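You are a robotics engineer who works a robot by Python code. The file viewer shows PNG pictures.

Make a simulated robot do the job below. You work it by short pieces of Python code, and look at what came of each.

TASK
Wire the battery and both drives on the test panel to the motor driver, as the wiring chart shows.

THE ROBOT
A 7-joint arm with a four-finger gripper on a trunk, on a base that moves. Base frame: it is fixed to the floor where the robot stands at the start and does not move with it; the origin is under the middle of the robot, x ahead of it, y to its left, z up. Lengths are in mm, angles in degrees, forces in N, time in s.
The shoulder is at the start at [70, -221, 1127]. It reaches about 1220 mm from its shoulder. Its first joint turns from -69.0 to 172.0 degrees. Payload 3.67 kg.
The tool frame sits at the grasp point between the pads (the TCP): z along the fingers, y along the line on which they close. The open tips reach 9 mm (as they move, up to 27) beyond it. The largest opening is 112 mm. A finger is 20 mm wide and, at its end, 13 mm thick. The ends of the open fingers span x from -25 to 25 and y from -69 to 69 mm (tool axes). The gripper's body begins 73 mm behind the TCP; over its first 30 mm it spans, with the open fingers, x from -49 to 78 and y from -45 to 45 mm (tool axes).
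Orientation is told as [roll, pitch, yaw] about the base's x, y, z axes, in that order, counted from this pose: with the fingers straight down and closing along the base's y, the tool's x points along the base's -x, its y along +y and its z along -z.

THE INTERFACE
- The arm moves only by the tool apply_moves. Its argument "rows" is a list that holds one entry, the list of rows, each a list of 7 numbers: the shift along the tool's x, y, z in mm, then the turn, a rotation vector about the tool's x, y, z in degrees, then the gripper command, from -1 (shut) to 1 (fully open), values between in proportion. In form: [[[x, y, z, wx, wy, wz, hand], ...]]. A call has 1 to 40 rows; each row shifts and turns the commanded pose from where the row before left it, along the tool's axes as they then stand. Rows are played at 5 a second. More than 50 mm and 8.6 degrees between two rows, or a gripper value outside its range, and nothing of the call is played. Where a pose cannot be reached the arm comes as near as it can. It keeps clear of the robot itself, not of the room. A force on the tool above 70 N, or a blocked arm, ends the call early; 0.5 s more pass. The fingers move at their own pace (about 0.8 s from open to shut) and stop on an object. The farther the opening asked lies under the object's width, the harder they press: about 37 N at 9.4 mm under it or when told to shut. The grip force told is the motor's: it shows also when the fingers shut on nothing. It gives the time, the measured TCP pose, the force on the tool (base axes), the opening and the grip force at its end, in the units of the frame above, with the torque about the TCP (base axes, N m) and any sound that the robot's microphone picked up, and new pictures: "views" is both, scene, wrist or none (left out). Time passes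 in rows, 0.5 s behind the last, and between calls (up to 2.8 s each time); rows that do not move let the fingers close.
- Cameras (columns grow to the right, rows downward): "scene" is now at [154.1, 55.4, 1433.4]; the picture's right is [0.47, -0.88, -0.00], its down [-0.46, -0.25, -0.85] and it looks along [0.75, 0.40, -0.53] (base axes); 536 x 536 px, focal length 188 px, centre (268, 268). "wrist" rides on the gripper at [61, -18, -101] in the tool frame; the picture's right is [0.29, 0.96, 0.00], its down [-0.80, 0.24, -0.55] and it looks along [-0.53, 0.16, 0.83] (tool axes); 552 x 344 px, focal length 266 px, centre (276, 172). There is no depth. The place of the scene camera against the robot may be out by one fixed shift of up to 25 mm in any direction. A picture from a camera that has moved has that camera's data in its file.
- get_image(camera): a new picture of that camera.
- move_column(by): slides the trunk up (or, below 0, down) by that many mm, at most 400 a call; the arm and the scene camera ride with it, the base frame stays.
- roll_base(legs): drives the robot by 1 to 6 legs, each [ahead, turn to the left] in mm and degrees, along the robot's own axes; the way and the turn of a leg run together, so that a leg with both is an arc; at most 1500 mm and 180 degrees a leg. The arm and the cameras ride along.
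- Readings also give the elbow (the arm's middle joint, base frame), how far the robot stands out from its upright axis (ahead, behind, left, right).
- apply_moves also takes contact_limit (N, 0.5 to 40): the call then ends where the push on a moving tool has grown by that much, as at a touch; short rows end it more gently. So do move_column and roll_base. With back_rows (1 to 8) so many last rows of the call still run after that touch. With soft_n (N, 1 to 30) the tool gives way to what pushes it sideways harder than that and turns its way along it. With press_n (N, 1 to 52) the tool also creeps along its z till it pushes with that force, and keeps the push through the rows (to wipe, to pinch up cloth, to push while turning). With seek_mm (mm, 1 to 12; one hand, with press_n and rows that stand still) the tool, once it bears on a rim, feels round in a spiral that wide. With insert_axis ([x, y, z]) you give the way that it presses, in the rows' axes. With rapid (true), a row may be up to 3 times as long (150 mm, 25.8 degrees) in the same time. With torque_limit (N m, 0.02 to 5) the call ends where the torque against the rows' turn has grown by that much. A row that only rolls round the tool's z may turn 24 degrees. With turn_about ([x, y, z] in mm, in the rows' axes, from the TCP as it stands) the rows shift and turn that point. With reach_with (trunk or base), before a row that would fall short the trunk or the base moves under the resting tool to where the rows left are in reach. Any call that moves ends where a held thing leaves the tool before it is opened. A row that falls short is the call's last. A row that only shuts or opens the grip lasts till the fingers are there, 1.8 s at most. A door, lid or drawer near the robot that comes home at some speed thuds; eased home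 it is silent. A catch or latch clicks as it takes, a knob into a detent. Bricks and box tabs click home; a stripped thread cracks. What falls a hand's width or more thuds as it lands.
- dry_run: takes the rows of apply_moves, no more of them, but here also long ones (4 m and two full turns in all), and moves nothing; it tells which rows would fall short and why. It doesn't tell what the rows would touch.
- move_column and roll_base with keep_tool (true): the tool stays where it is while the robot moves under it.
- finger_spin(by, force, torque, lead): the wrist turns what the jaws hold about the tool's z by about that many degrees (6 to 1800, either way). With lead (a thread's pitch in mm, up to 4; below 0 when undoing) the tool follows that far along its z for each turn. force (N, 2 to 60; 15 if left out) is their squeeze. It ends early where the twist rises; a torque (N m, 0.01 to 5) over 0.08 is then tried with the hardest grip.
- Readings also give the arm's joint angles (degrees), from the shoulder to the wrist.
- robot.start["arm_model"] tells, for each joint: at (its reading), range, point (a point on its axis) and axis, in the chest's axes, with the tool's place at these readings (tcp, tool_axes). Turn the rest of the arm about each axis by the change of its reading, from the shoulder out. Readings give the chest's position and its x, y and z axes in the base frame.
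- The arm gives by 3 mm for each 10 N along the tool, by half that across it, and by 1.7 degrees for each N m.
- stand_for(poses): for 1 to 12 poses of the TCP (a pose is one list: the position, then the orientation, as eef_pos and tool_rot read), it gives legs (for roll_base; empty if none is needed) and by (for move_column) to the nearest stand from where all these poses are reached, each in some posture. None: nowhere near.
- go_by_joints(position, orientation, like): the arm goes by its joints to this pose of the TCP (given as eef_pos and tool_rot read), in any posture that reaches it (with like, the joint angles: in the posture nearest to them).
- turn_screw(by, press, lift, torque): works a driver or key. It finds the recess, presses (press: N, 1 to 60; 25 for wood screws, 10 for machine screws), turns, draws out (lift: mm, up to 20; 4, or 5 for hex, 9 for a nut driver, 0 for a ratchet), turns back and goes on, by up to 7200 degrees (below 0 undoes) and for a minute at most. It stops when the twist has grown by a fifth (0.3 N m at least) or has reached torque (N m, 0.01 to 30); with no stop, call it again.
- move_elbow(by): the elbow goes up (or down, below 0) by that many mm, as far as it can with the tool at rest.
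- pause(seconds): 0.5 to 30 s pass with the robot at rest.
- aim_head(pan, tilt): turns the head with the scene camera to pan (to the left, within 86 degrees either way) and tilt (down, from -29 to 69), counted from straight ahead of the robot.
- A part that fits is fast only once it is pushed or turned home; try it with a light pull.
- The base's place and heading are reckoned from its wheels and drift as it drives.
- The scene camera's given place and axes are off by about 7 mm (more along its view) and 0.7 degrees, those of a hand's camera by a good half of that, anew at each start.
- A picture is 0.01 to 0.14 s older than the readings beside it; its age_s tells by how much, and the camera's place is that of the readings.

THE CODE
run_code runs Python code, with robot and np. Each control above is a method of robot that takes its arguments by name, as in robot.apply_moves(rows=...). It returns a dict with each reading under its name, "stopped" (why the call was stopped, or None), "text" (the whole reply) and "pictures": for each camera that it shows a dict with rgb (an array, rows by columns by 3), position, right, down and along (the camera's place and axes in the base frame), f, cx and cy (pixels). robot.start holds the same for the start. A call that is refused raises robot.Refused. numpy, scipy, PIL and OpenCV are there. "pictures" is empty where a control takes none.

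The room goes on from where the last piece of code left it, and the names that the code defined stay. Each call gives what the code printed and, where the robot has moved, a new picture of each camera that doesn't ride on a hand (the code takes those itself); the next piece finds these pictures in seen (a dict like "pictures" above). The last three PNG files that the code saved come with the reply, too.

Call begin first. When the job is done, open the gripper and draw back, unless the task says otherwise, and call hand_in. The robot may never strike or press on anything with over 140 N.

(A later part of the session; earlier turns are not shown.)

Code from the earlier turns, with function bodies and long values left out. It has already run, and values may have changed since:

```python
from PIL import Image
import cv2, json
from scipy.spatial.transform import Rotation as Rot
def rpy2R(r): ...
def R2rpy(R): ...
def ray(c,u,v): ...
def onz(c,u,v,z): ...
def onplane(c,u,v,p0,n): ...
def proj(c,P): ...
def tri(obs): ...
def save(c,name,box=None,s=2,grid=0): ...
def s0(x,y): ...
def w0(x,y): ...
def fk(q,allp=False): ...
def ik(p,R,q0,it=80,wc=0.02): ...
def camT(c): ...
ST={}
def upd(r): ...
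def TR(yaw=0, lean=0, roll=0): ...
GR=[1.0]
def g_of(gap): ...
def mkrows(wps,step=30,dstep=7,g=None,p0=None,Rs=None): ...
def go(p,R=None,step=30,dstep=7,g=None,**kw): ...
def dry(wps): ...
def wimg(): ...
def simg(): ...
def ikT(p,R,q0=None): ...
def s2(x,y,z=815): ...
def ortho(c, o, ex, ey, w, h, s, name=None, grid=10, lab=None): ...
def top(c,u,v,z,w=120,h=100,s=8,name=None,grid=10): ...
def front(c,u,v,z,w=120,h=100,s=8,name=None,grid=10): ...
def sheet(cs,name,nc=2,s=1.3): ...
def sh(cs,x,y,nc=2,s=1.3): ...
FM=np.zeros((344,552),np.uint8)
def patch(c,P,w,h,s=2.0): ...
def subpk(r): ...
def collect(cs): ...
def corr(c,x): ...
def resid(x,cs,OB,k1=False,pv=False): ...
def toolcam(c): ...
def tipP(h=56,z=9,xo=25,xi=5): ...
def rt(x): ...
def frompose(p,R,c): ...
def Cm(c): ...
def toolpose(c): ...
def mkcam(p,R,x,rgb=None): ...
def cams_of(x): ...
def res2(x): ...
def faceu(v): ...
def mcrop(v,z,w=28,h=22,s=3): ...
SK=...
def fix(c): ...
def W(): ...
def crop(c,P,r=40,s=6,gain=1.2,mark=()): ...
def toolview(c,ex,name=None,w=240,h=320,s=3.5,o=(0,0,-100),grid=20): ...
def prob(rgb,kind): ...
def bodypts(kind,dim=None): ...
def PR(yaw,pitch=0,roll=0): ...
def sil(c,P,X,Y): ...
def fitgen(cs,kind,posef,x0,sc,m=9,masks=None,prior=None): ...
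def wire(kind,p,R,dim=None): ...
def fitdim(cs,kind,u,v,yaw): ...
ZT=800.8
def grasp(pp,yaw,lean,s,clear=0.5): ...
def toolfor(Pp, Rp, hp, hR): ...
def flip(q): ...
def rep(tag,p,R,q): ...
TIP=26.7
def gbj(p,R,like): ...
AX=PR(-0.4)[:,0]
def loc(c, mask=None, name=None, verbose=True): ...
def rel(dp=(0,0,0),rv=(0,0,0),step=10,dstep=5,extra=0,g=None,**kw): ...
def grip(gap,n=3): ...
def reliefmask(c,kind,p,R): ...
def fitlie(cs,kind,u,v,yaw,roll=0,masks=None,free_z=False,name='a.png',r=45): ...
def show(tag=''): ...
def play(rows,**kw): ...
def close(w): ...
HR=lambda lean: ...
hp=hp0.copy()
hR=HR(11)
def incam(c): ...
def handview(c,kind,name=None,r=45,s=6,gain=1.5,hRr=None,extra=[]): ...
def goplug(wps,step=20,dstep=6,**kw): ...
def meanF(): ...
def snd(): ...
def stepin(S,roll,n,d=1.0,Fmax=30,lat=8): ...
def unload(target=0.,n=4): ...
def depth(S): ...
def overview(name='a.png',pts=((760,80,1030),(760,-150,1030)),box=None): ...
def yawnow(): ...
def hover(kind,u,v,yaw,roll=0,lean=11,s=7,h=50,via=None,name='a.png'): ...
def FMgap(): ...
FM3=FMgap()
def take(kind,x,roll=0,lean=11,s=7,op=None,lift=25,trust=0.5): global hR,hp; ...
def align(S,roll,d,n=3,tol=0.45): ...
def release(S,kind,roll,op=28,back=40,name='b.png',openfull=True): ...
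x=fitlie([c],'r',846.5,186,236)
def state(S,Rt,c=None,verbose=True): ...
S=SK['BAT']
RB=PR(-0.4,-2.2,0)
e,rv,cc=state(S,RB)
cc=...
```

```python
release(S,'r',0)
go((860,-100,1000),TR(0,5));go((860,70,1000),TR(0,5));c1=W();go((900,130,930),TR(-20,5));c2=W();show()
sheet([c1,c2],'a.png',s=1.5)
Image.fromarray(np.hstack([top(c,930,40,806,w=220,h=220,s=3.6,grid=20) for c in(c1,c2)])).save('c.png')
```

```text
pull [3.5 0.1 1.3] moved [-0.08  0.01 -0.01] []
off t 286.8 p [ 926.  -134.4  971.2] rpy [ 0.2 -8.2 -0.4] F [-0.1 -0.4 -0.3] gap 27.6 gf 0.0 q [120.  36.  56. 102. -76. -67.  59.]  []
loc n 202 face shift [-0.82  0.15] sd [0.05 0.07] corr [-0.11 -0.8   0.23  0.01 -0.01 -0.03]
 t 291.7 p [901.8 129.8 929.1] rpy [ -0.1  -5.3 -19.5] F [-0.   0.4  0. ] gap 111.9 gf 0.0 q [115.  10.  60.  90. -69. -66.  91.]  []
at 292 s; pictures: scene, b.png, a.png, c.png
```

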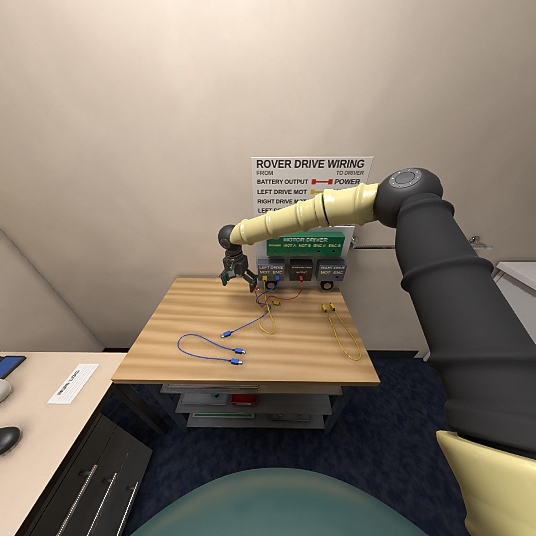

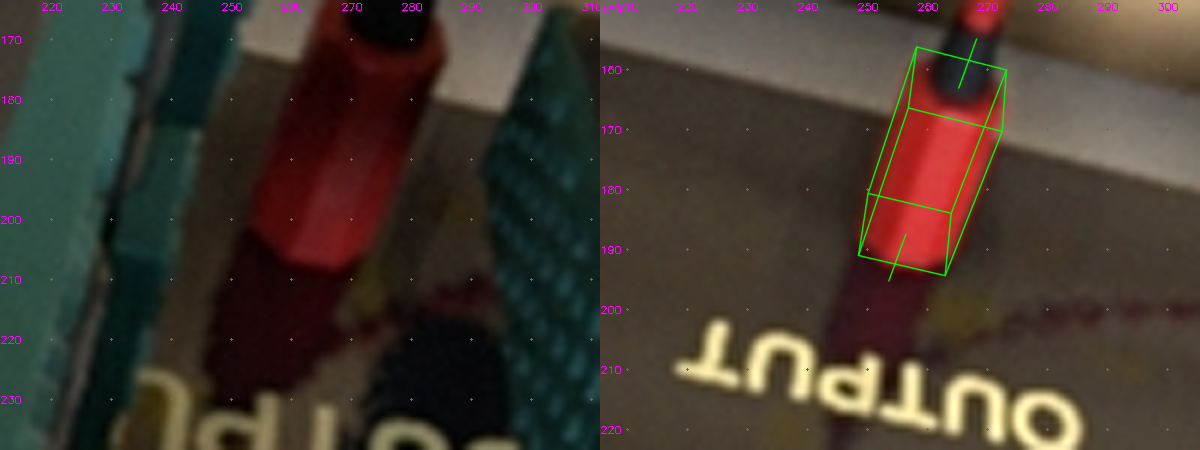

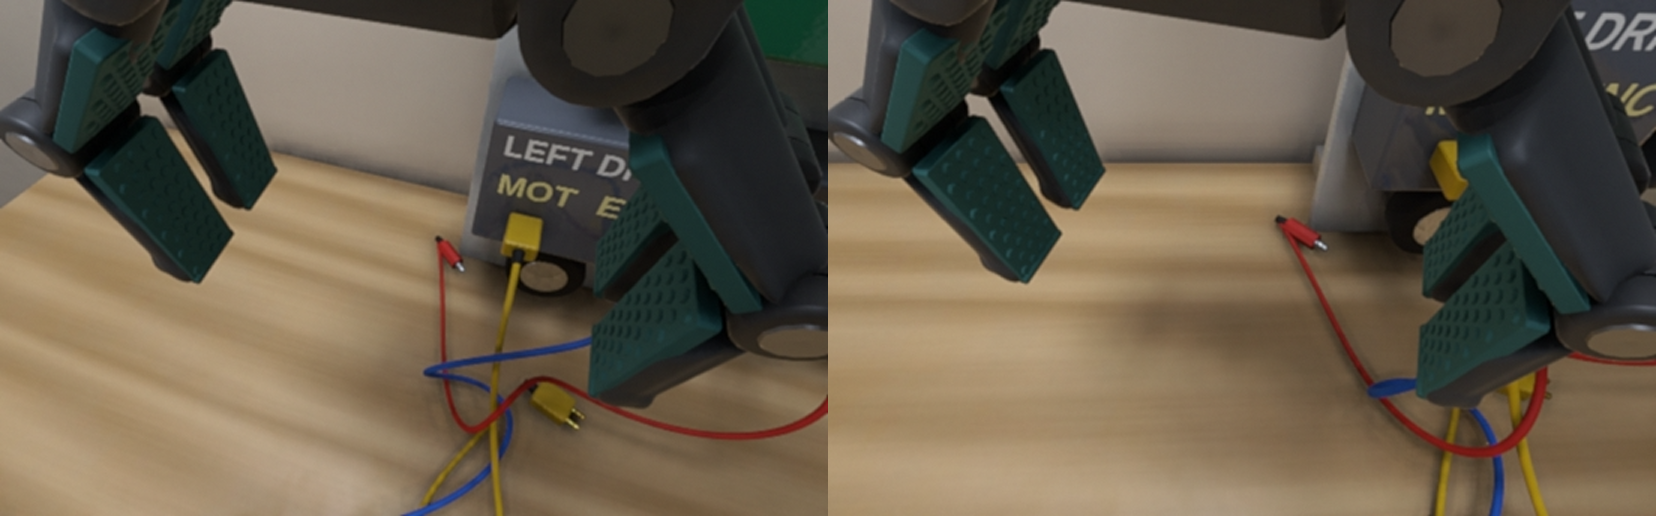

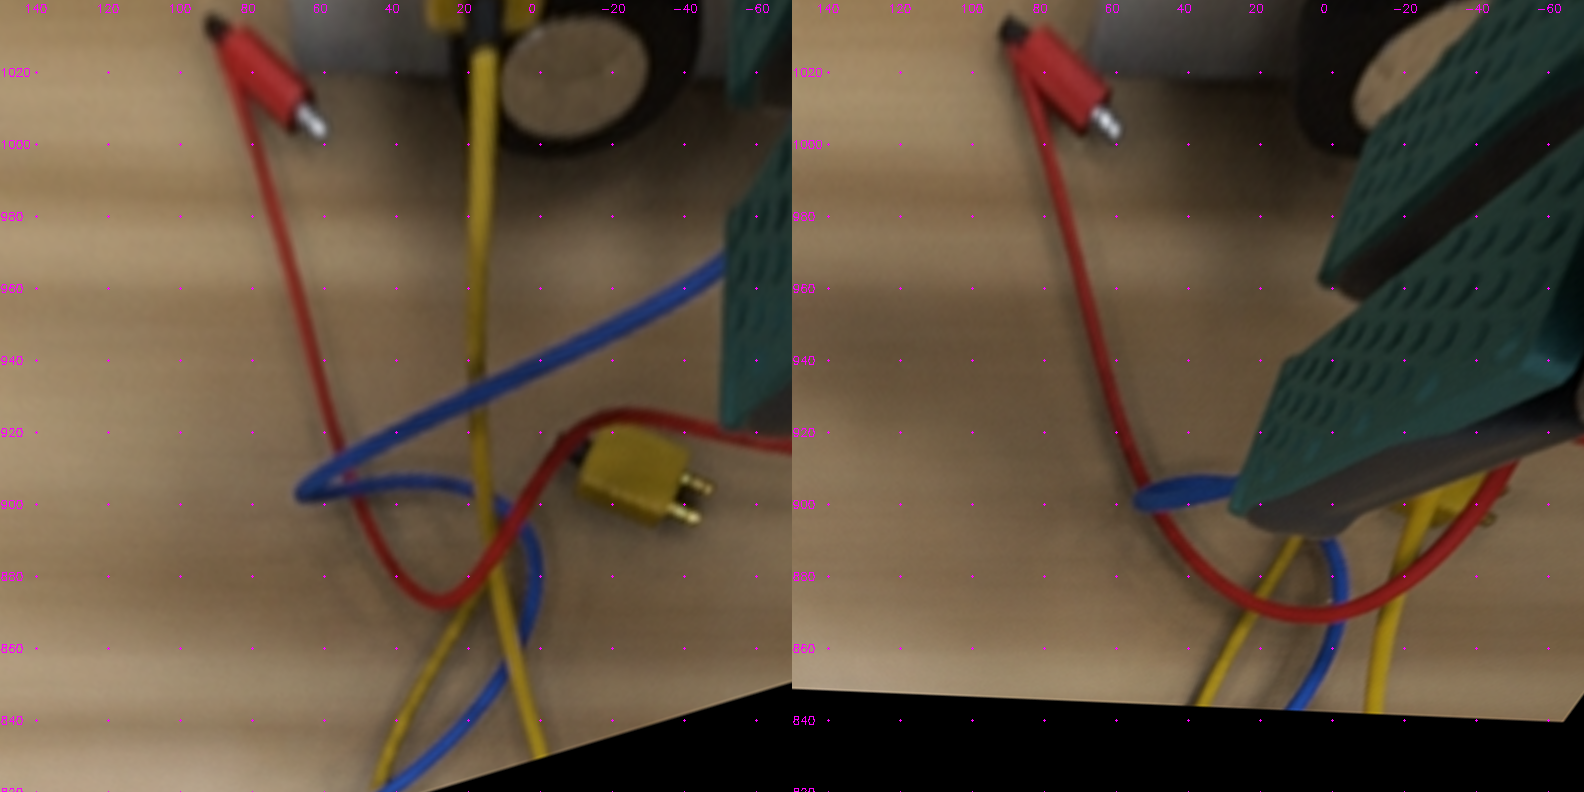

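```python
go((905,160,900),TR(-55,15));c3=W();show()
go((925,150,860),TR(-60,30));c4=W();show()
def cable3d(cs,kind,u0,u1,v0,v1,z0,z1,st=1.0,thr=0.5):
    U,V,Z=np.meshgrid(np.arange(u0,u1,st),np.arange(v0,v1,st),np.arange(z0,z1,st),indexing='ij');P=np.stack([U,V,Z],-1).reshape(-1,3);sc=np.zeros(len(P));n=np.zeros(len(P))
    for c in cs:
        uv=proj(c,P);ok=(uv[:,0]>0)&(uv[:,0]<551)&(uv[:,1]>0)&(uv[:,1]<343);i=np.clip(np.round(uv).astype(int),0,[551,343]);ok&=FM[i[:,1],i[:,0]]==0
        m=cv2.dilate(prob(c['rgb'],kind),np.ones((3,3)));sc+=m[i[:,1],i[:,0]]*ok;n+=ok
    k=(n>=3)&(sc/np.maximum(n,1)>thr);return P[k]
P=cable3d([c1,c2,c3,c4],'r',860,1040,-40,110,799,870,thr=0.8)
for u in range(870,1040,10):
    q=P[(abs(P[:,0]-u)<2)&(P[:,1]>25)]
    if len(q):print(u,q.mean(0).round(1),q.std(0).round(1))
sheet([c3,c4],'a.png',s=1.5)
```

```text
t 293.4 p [903.5 161.3 900.1] rpy [ -0.2 -14.9 -55.2] F [0.2 0.2 0.1] gap 111.9 gf 0.0 q [118.  -1.  52.  86. -67. -68. 129.]  []
 t 294.4 p [924.8 148.6 860.5] rpy [  0.4 -29.8 -60.2] F [ 0.3 -0.2  0.2] gap 111.9 gf 0.0 q [117. -10.  44.  82. -72. -72. 138.]  []
880 [881.   44.7 814.3] [0.  1.2 1.9]
890 [890.   46.  809.8] [0.8 2.4 3.3]
900 [899.   46.9 804.3] [0.  0.8 0.7]
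910 [909.7  52.5 803.3] [0.8 1.3 1.4]
920 [920.   56.7 803. ] [0.8 2.1 2.2]
930 [930.   59.7 802.4] [0.8 1.7 2. ]
940 [940.   62.4 802.3] [0.8 1.8 2.1]
950 [950.   65.2 802.4] [0.8 2.  2.2]
960 [960.   67.7 802.3] [0.8 2.  2.2]
970 [970.   70.2 802.5] [0.8 1.9 2.2]
980 [980.   73.4 803.2] [0.8 2.1 2.4]
990 [990.   76.3 804.1] [0.8 2.2 4.2]
1000 [1000.    78.6  812.5] [0.8 3.4 6.1]
1010 [1010.    76.1  809.2] [0.8 6.6 5.5]
1020 [1020.    77.9  806.8] [0.8 7.2 4.9]
1030 [1029.9   79.9  803. ] [0.8 5.1 2.8]
at 294 s; pictures: scene, a.png
```

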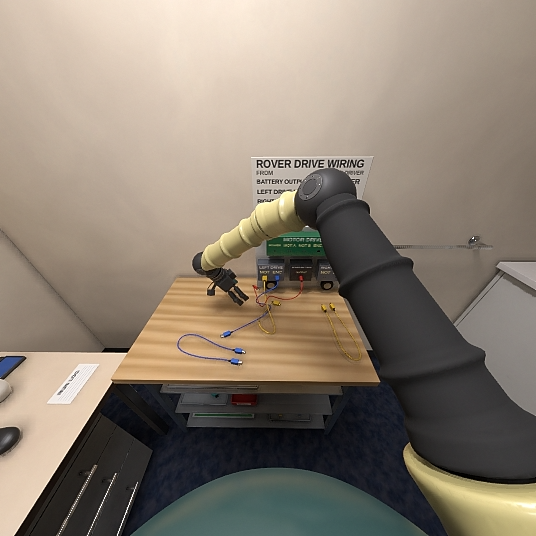

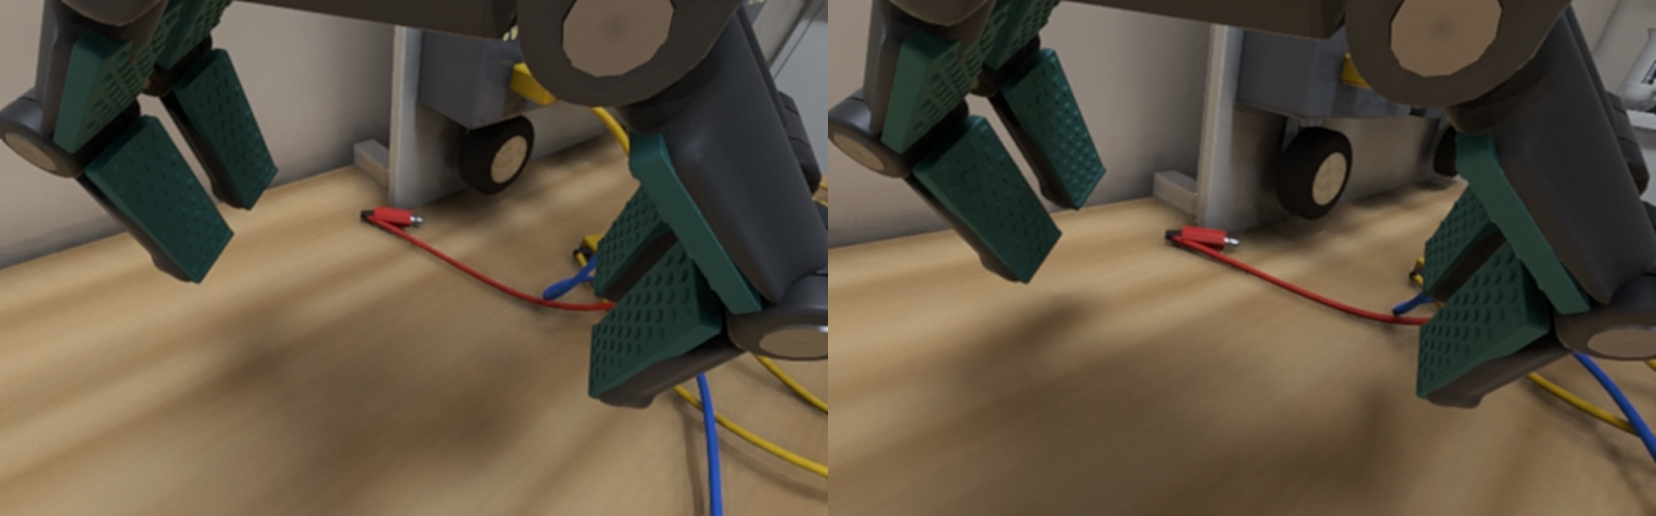

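```python
go((880,170,920),TR(-10,20),g=g_of(20));show()
Rg=TR(12,20);G=np.array([922,57.3,ZT]);pg=G-Rg@[25,0,TIP]
go(pg+[0,50,30],Rg);go(pg+[0,0,14],Rg,step=8,contact_limit=5);show();c=W()
im=crop(c,G+[0,0,1.6],r=70,s=5,gain=1.4,mark=[[G+[0,0,1.6],G+[20,5.5,1.6]],[G+[0,-5,1.6],G+[0,5,1.6]]]);Image.fromarray(im).save('a.png');save(c,'b.png',s=2)
```

```text
t 296.4 p [879.3 171.6 920.4] rpy [ -0.2 -20.3  -9.8] F [ 0.3 -0.2 -0.3] gap 19.9 gf 0.0 q [121.   3.  54.  98. -82. -58.  98.]  []
 t 300.1 p [936.2  61.6 850.8] rpy [ -0.1 -20.2  11.7] F [0.2 2.8 1.3] gap 19.9 gf 0.0 q [116.  15.  49. 100. -90. -46.  73.]  []
at 300 s; pictures: scene, a.png, b.png
```

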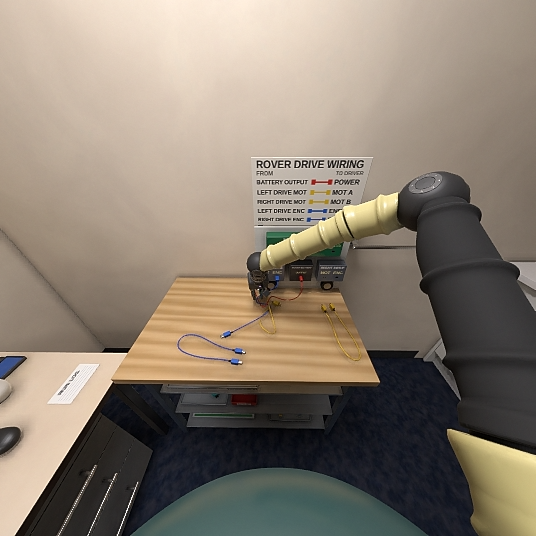

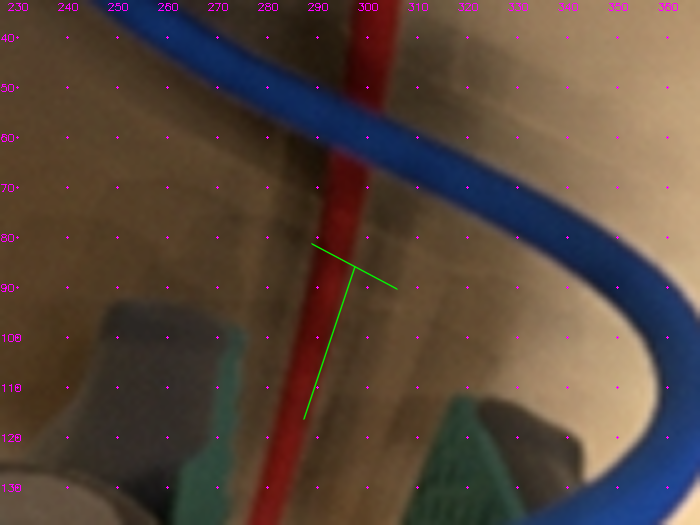

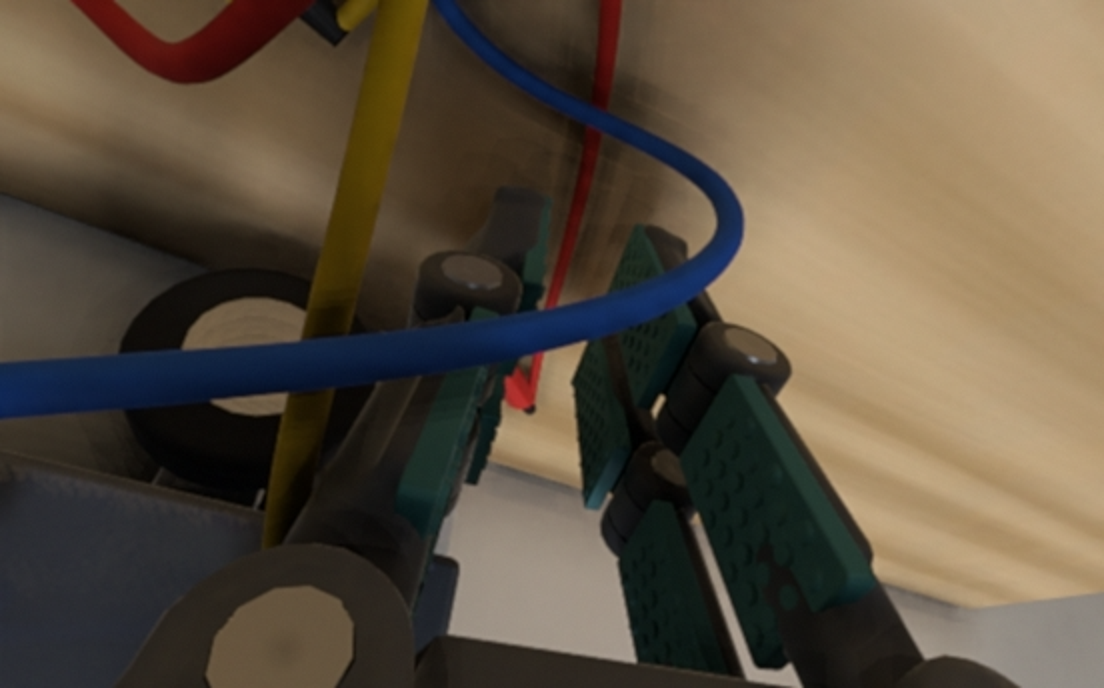

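```python
yv=ST['R']@[0,1,0]
rows=[]
for gp in (26,34,42,50,58,62): rows.append([0,3.6,0,0,0,0,g_of(gp)])
GR[0]=g_of(62);play(rows+[[0,0,0,0,0,0,GR[0]]]*3);show()
r=rel((0,0,-19),step=1,contact_limit=3);show('touch');c=W();print('corner',c['tp']+c['tR']@[25,-31,25.5]);save(c,'b.png',s=2)
```

```text
t 302.1 p [931.3  81.4 848.8] rpy [  0.  -20.2  11.5] F [0.6 0.7 0. ] gap 62.1 gf 0.1 q [115.  13.  50.  99. -90. -47.  74.]  ['mean force: [-0.07, 0.21, 0.05]']
touch t 306.8 p [932.7  81.7 832.1] rpy [ -0.1 -20.1  11.7] F [-0.4  0.4  1.5] gap 62.1 gf 0.1 q [114.  12.  48.  99. -91. -46.  75.] stopped in row 19: the force on the tool changed by as much as was ask []
corner [923.997  48.069 799.113]
at 307 s; pictures: scene, b.png
```

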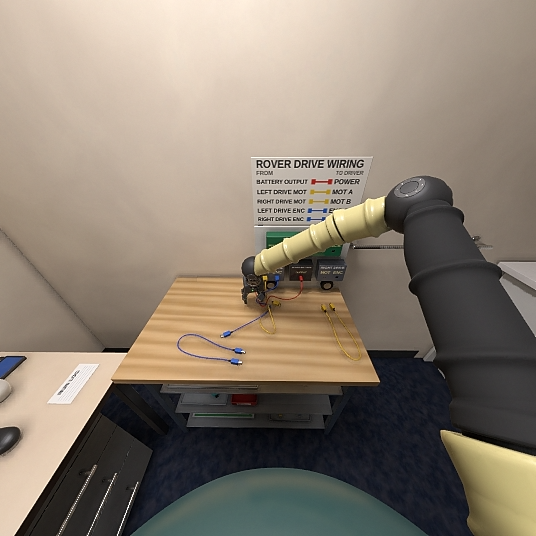

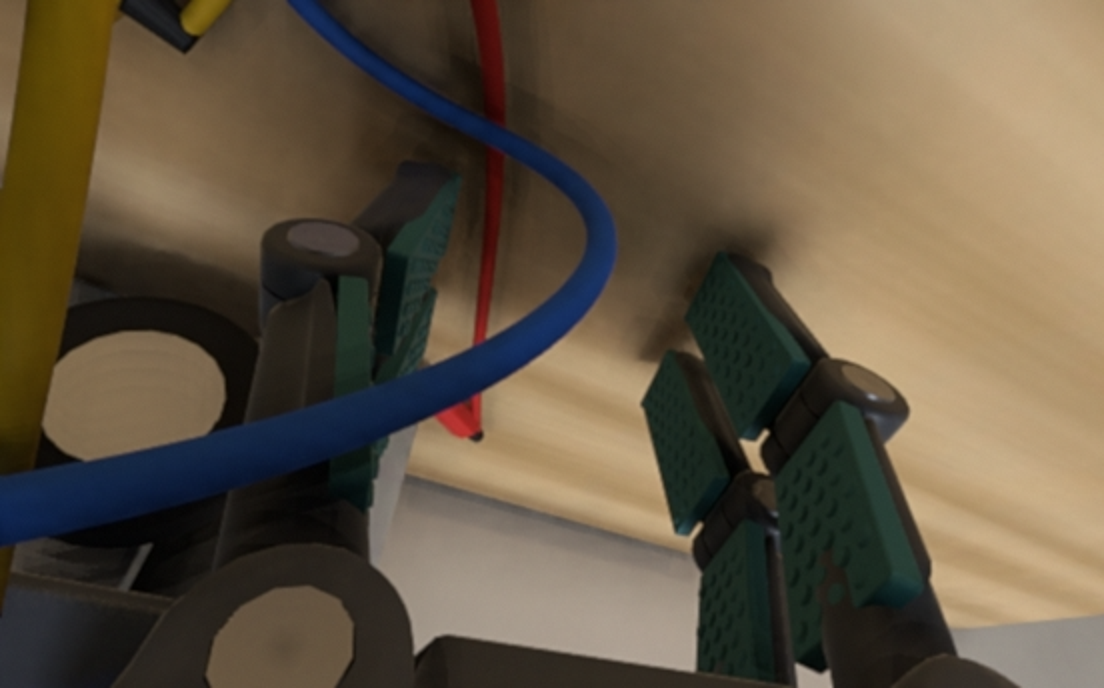

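```python
rel((0,0,0.5))
rows=[[0,0,-0.3,0,0,0,g_of(52)],[0,0,-0.3,0,0,0,g_of(42)],[0,0,0,0,0,0,g_of(32)],[0,0,0,0,0,0,g_of(22)],[0,0,0.3,0,0,0,g_of(14)]]+[[0,0,0,0,0,0,g_of(14)]]*2
GR[0]=g_of(14);play(rows);show();c=W();save(c,'a.png',s=2)
```

```text
t 309.8 p [930.2  81.7 833.9] rpy [ -0.2 -20.2  11.7] F [-0.1 -0.9  1.5] gap 13.9 gf 0.0 q [115.  12.  48.  99. -91. -46.  75.]  ['mean force: [-0.11, -1.14, 2.19]']
at 310 s; pictures: scene, a.png
```

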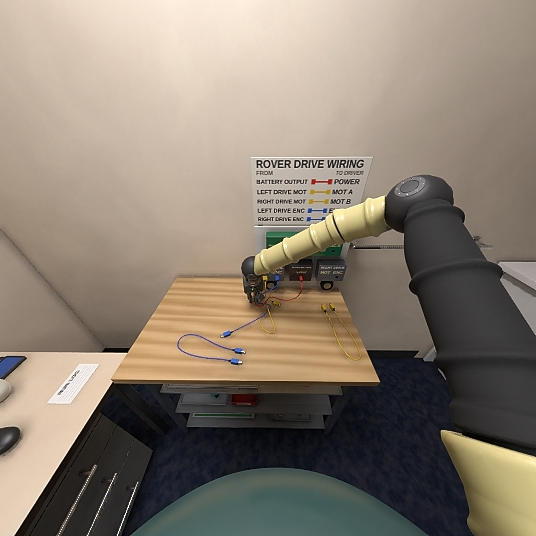

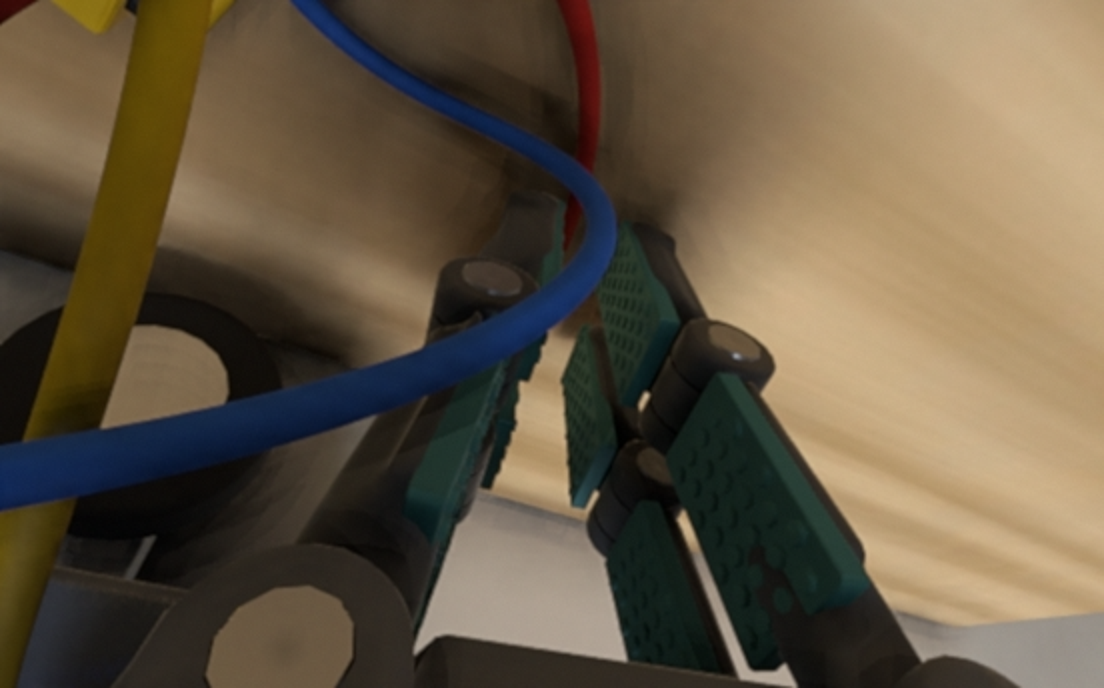

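```python
rows=[[0,0,0.2,0,0,0,g_of(8)],[0,0,0.2,0,0,0,g_of(3)]]+[[0,0,0,0,0,0,-1.]]*3;GR[0]=-1.;play(rows);show()
rel((0,45,4),step=5,contact_limit=6);show();s1=simg()
rel((-25,55,4),step=6,contact_limit=6);show();s2_=simg();c=W()
def sc(c,box=(170,250,330,370),s=5): return cv2.resize(c['rgb'][box[1]:box[3],box[0]:box[2]],None,fx=s,fy=s,interpolation=cv2.INTER_CUBIC)
sheet([sc(s1),sc(s2_)],'a.png',s=1);save(c,'b.png',s=2)
```

```text
t 316.2 p [931.4  80.9 833.2] rpy [ -0.1 -20.1  11.7] F [1.  1.2 4.5] gap 3.7 gf 4.8 q [115.  12.  48.  99. -91. -46.  75.]  ['mean force: [-0.1, 0.35, 3.37]']
 t 318.6 p [931.8 127.5 836. ] rpy [ -0.2 -20.1  11.7] F [0.6 1.  0.3] gap 3.7 gf 5.1 q [114.   8.  50.  96. -89. -47.  75.]  []
 t 321.4 p [907.3 182.9 841.2] rpy [ -0.1 -20.2  11.7] F [ 0.3 -1.2  0.3] gap 3.7 gf 5.2 q [114.   3.  52.  95. -88. -48.  79.]  []
at 321 s; pictures: scene, a.png, b.png
```

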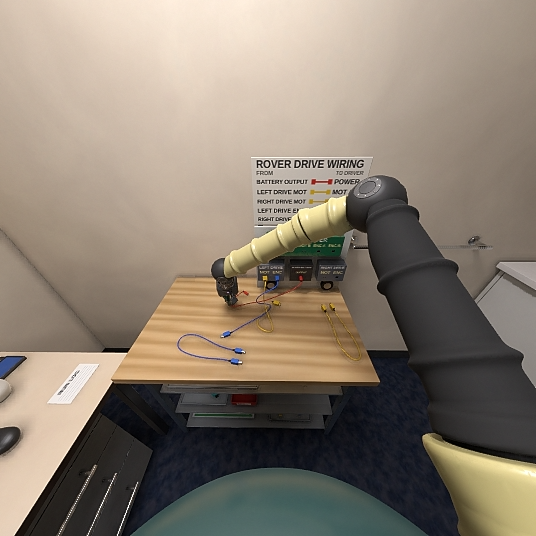

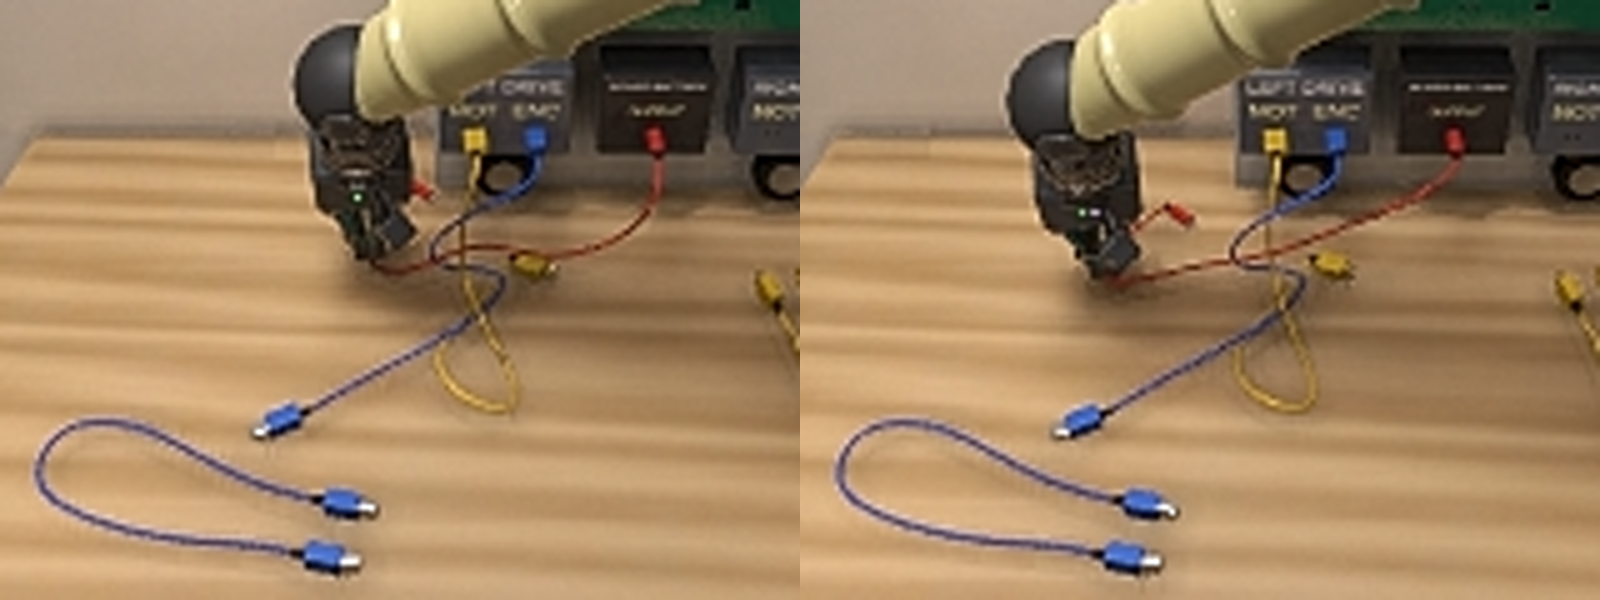

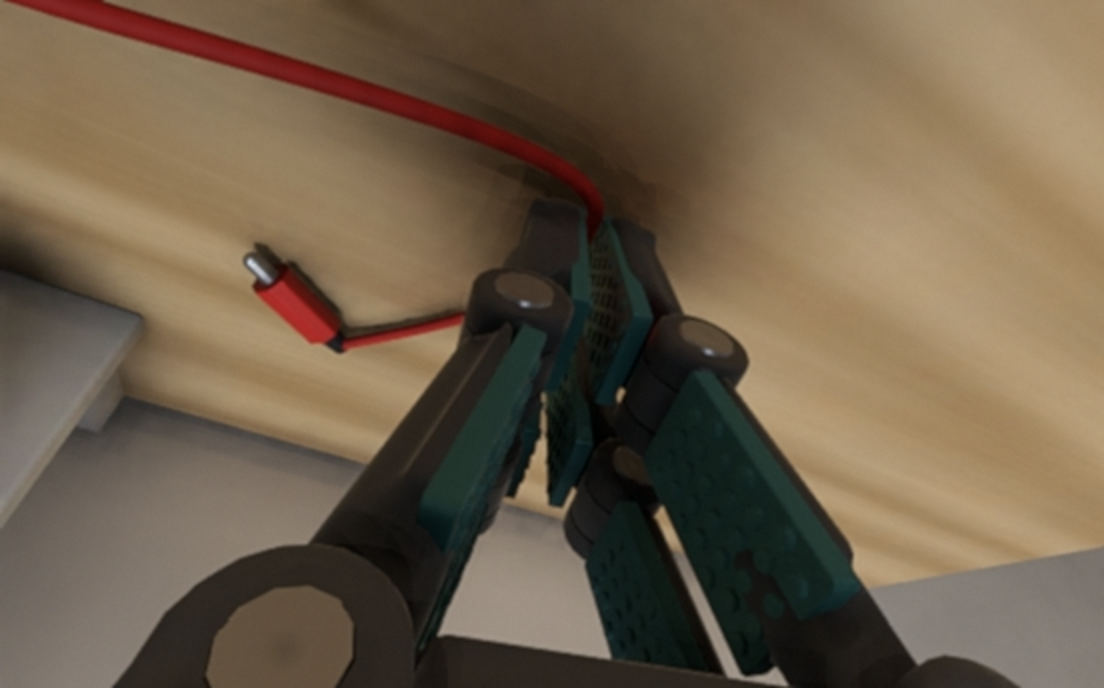

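```python
rel((-45,-12,0),step=6,contact_limit=4);rel((-40,-22,0),step=6,contact_limit=4);show();s1=simg()
grip(20,4);rel((0,0,70),step=10);go((870,130,930),TR(0,0),g=1);c=W();show()
Image.fromarray(top(c,890,110,806,w=220,h=200,s=4,grid=20)).save('a.png')
```

```text
t 326.3 p [822.2 148.1 842.2] rpy [  0.  -20.2  11.7] F [-0.6  1.   0.1] gap 3.7 gf 5.4 q [119.   6.  50. 109. -95. -47.  92.]  []
 t 330.6 p [869.8 129.6 930.4] rpy [0.4 0.5 0.3] F [-0.4  0.6 -0.7] gap 111.9 gf 0.1 q [116.  11.  59.  93. -62. -66.  70.]  []
at 331 s; pictures: scene, a.png
```

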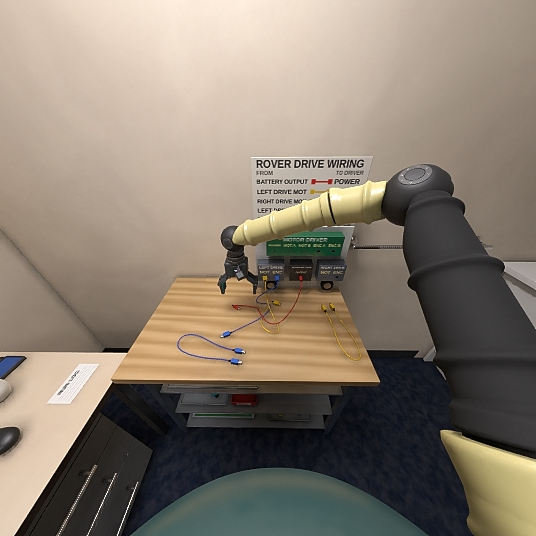

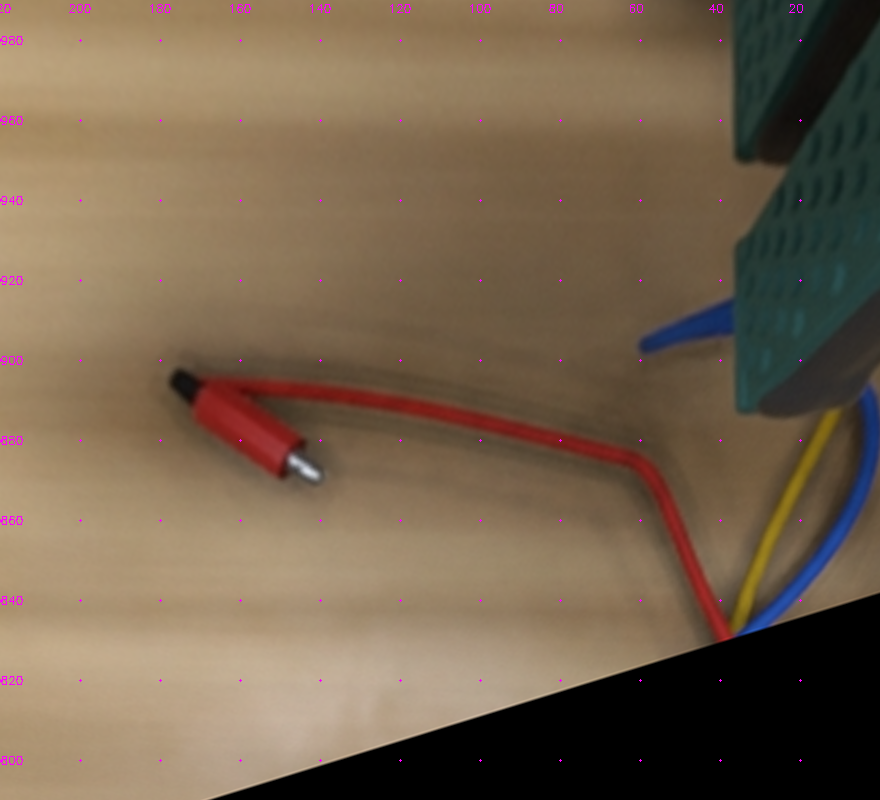

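```python
go((870,160,940),TR(110,0));go((870,160,880),TR(236,0));show();c=W()
x=fitlie([c],'r',875.3,147.5,236)
Image.fromarray(top(c,885,150,805,w=100,h=80,s=8)).save('b.png')
```

```text
t 338.3 p [870.3 161.  877.5] rpy [  -0.2    0.2 -124.3] F [-1.4  0.1 -0.4] gap 111.9 gf 0.1 q [  98.   13.   76.   90.  -82.  -78. -159.]  []
fit r [874.69 147.72 806.5  232.81] 10.7
at 338 s; pictures: scene, a.png, b.png
```

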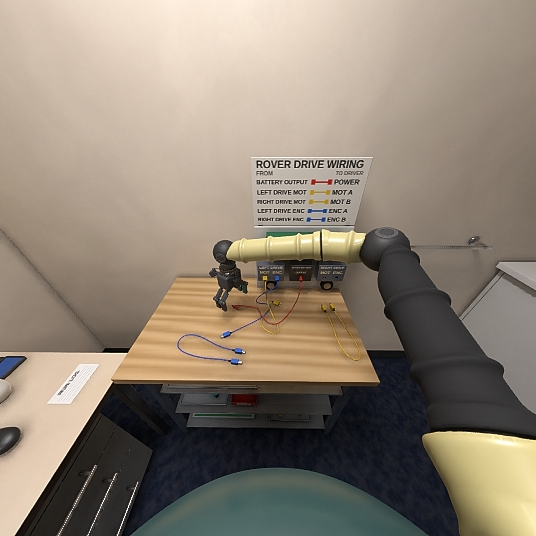

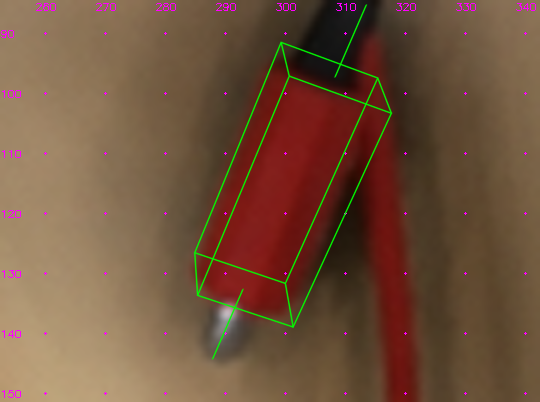

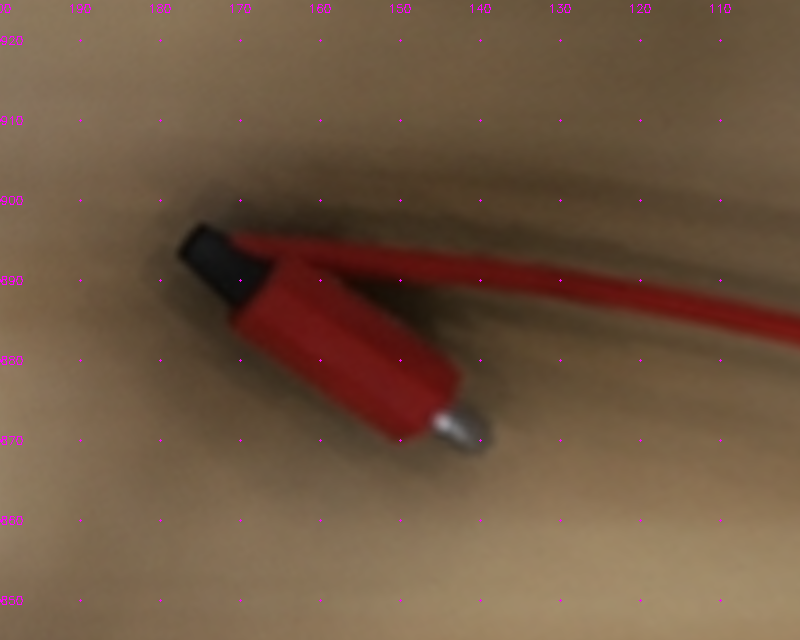

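```python
Pf=np.array([874,146.5,ZT+4]);Rg=TR(235,0);pg=Pf-Rg@[14,0,TIP]
grip(19,4);go(pg+[0,0,14],Rg,step=8);c=W()
x=fitlie([c],'r',*Pf[:2],235,masks=[FM3],name=None)
d=np.r_[x[:2],Pf[2]]-Rg@[14,0,TIP]-c['tp'];print(d)
if np.linalg.norm(d[:2])>3.5: d[:2]=0
rel(d,step=2,contact_limit=4);show();c1=W();close(12);show();c2=W();rel((0,0,6),step=3)
J=ST['p']+ST['R']@[48,0,TIP];wps=[]
for k,y in enumerate(np.linspace(235,75,9)[1:]): wps.append((J+[0,-2.5*(k+1),0]-TR(y,0)@[48,0,TIP],TR(y,0)))
play(mkrows(wps,step=15,dstep=7));show();c3=W()
sheet([c1,c2,c3],'a.png',nc=3,s=1)
```

```text
fit r [874.32 147.41 806.5  233.59] 11.1
[  2.174   1.177 -14.126]
 t 343.4 p [866.7 136.8 832.3] rpy [   0.1   -0.3 -125.3] F [ 0.5  0.5 -0.4] gap 19.0 gf 0.1 q [  97.   14.   73.   92.  -83.  -75. -158.]  []
 t 344.9 p [866.8 136.5 832.5] rpy [   0.    -0.2 -125.3] F [-0.4 -0.   0.6] gap 12.7 gf 34.5 q [  97.   14.   73.   92.  -83.  -75. -158.]  ['mean force: [0.1, -0.25, 0.36]']
 t 350.9 p [905.4 201.7 837.7] rpy [-0.5 -0.1 75.2] F [-0.1 -0.7 -0.5] gap 12.4 gf 33.5 q [101.   5.  67.  81. -75. -70.  -3.]  []
at 351 s; pictures: scene, a.png
```

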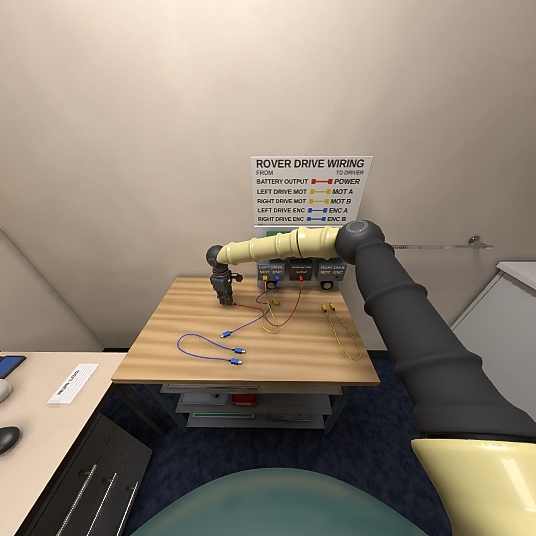

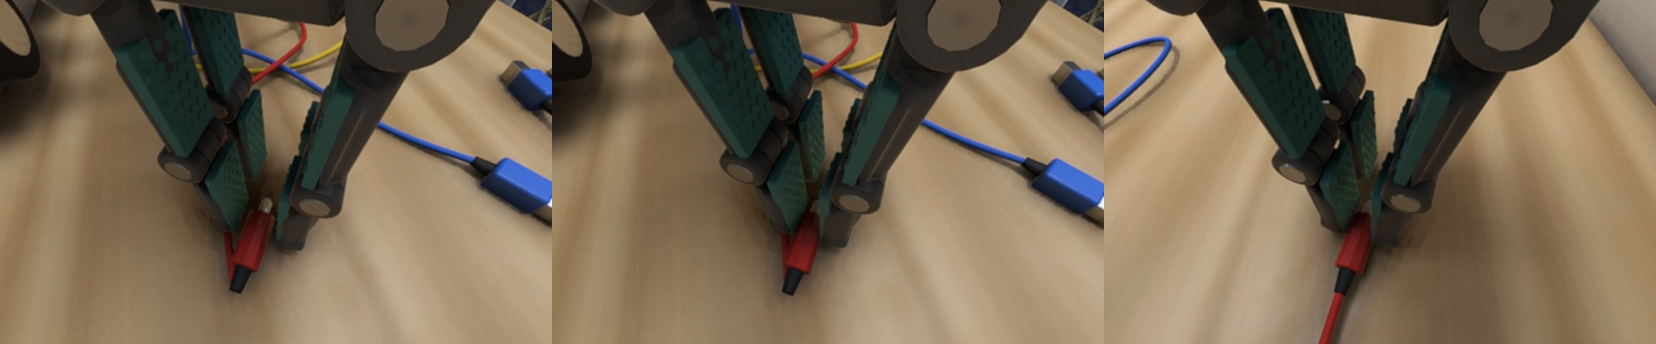

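```python
rel((0,0,-9),step=1,contact_limit=2.5);show();Pf=ST['p']+ST['R']@[14,0,TIP];grip(26,4);rel((0,0,35),step=8)
pg,Rg=grasp(Pf[:2],75,3,6);go(pg+[0,0,45],Rg,g=1);grip(112,3);c=W()
x=fitlie([c],'r',*Pf[:2],75,name='b.png')
```

```text
t 353.0 p [908.9 201.4 833.5] rpy [-0.5 -0.1 75.3] F [-0.2 -0.3  1.1] gap 12.4 gf 34.0 q [101.   5.  67.  80. -75. -70.  -3.] stopped in row 8: the force on the tool changed by as much as was aske []
fit r [907.26 187.06 806.5   77.78] 2.6
at 357 s; pictures: scene, b.png
```

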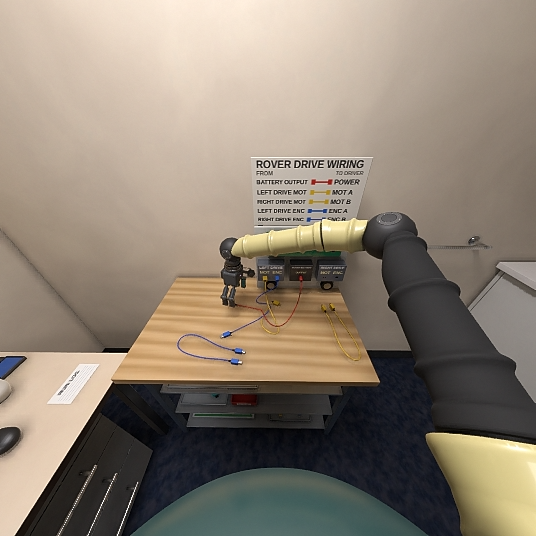

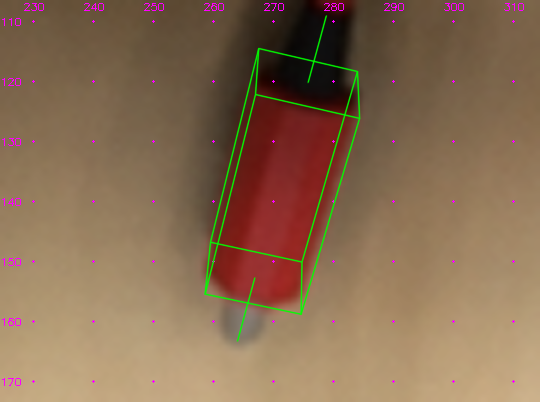

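```python
if np.linalg.norm(x[:2]-Pf[:2])<8 and abs(x[3]-75)<15:
    take('r',x,lean=3,s=7);hp[1]=-0.4
```

```text
fit r [905.82 187.26 806.5   77.2 ] 3.6
touch True 800.75
fit r [906.67 186.78 806.5   77.33] 4.0
setback 6.1 hp [-31.218  -0.7    24.239]
closed t 364.9 p [899.9 154.9 829.4] rpy [ 0.1 -2.8 77.1] F [ 0.3 -0.3  0.2] gap 12.9 gf 37.0 q [102.  11.  66.  87. -76. -67.  -5.]  ['mean force: [-0.06, -0.07, 0.14]']
lifted t 366.4 p [899.9 154.7 853.6] rpy [ 0.  -2.9 77.3] F [-0.   0.4 -1. ] gap 12.9 gf 36.7 q [103.  11.  67.  88. -75. -68.  -5.]  []
at 366 s; pictures: scene, a.png
```

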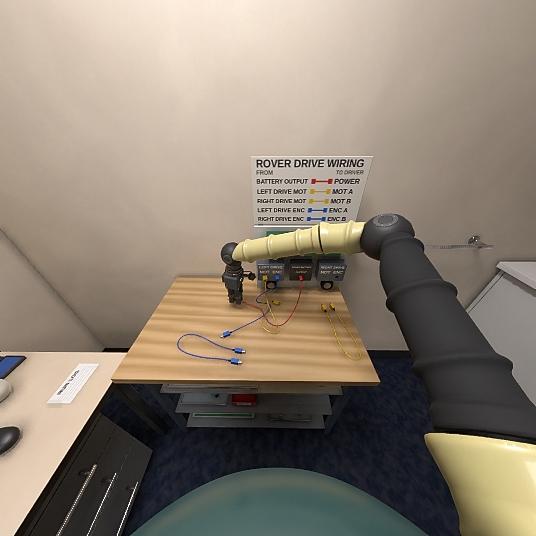

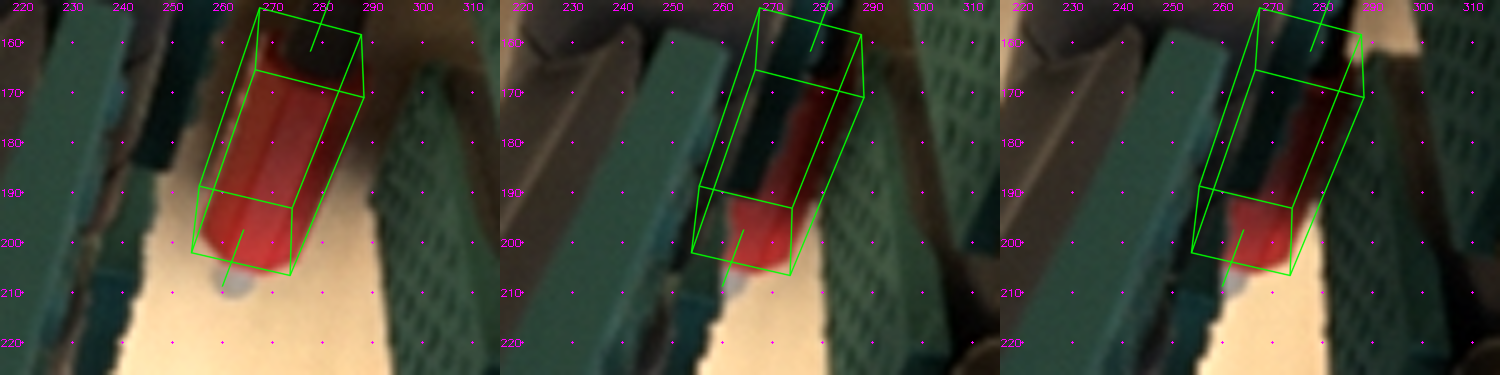

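```python
S=SK['PW'];RB=PR(-0.4)
goplug([((890,160,910),PR(65)),((880,80,1000),PR(25)),((900,-16,1044),RB)],step=12,contact_limit=6);show()
if not ST['r']['stopped']:
    goplug([(S-AX*24,RB)],step=12);e,cc=align(S,RB,13)
    handview(cc,'r','a.png',r=60)
save(simg(),'b.png',box=(150,200,390,400),s=5)
```

```text
t 378.6 p [ 866.6  -16.5 1068.2] rpy [ 0.2 -3.1 -0. ] F [-0.2  0.7  0. ] gap 12.9 gf 37.2 q [126.  27.  62. 101. -63. -74.  64.]  []
loc n 348 face shift [0.14 0.35] sd [0.15 0.25] corr [ 0.55  0.14 -0.25 -0.11  0.02 -0.08]
plug front rel socket [-23.51   0.56  -2.75] turn needed [ 0.32 -0.27  0.13]
loc n 348 face shift [-1.01 -0.46] sd [0.36 0.49] corr [-0.35 -0.47  0.15 -0.09  0.06 -0.09]
plug front rel socket [-12.76  -0.51   0.3 ] turn needed [-0.23  0.34  0.12]
loc n 339 face shift [-0.05 -0.7 ] sd [0.2  0.48] corr [-0.24  0.25  0.05  0.05  0.07 -0.06]
plug front rel socket [-13.47  -0.11  -0.38] turn needed [ 0.09 -0.17  0.18]
at 382 s; pictures: scene, a.png, b.png
```

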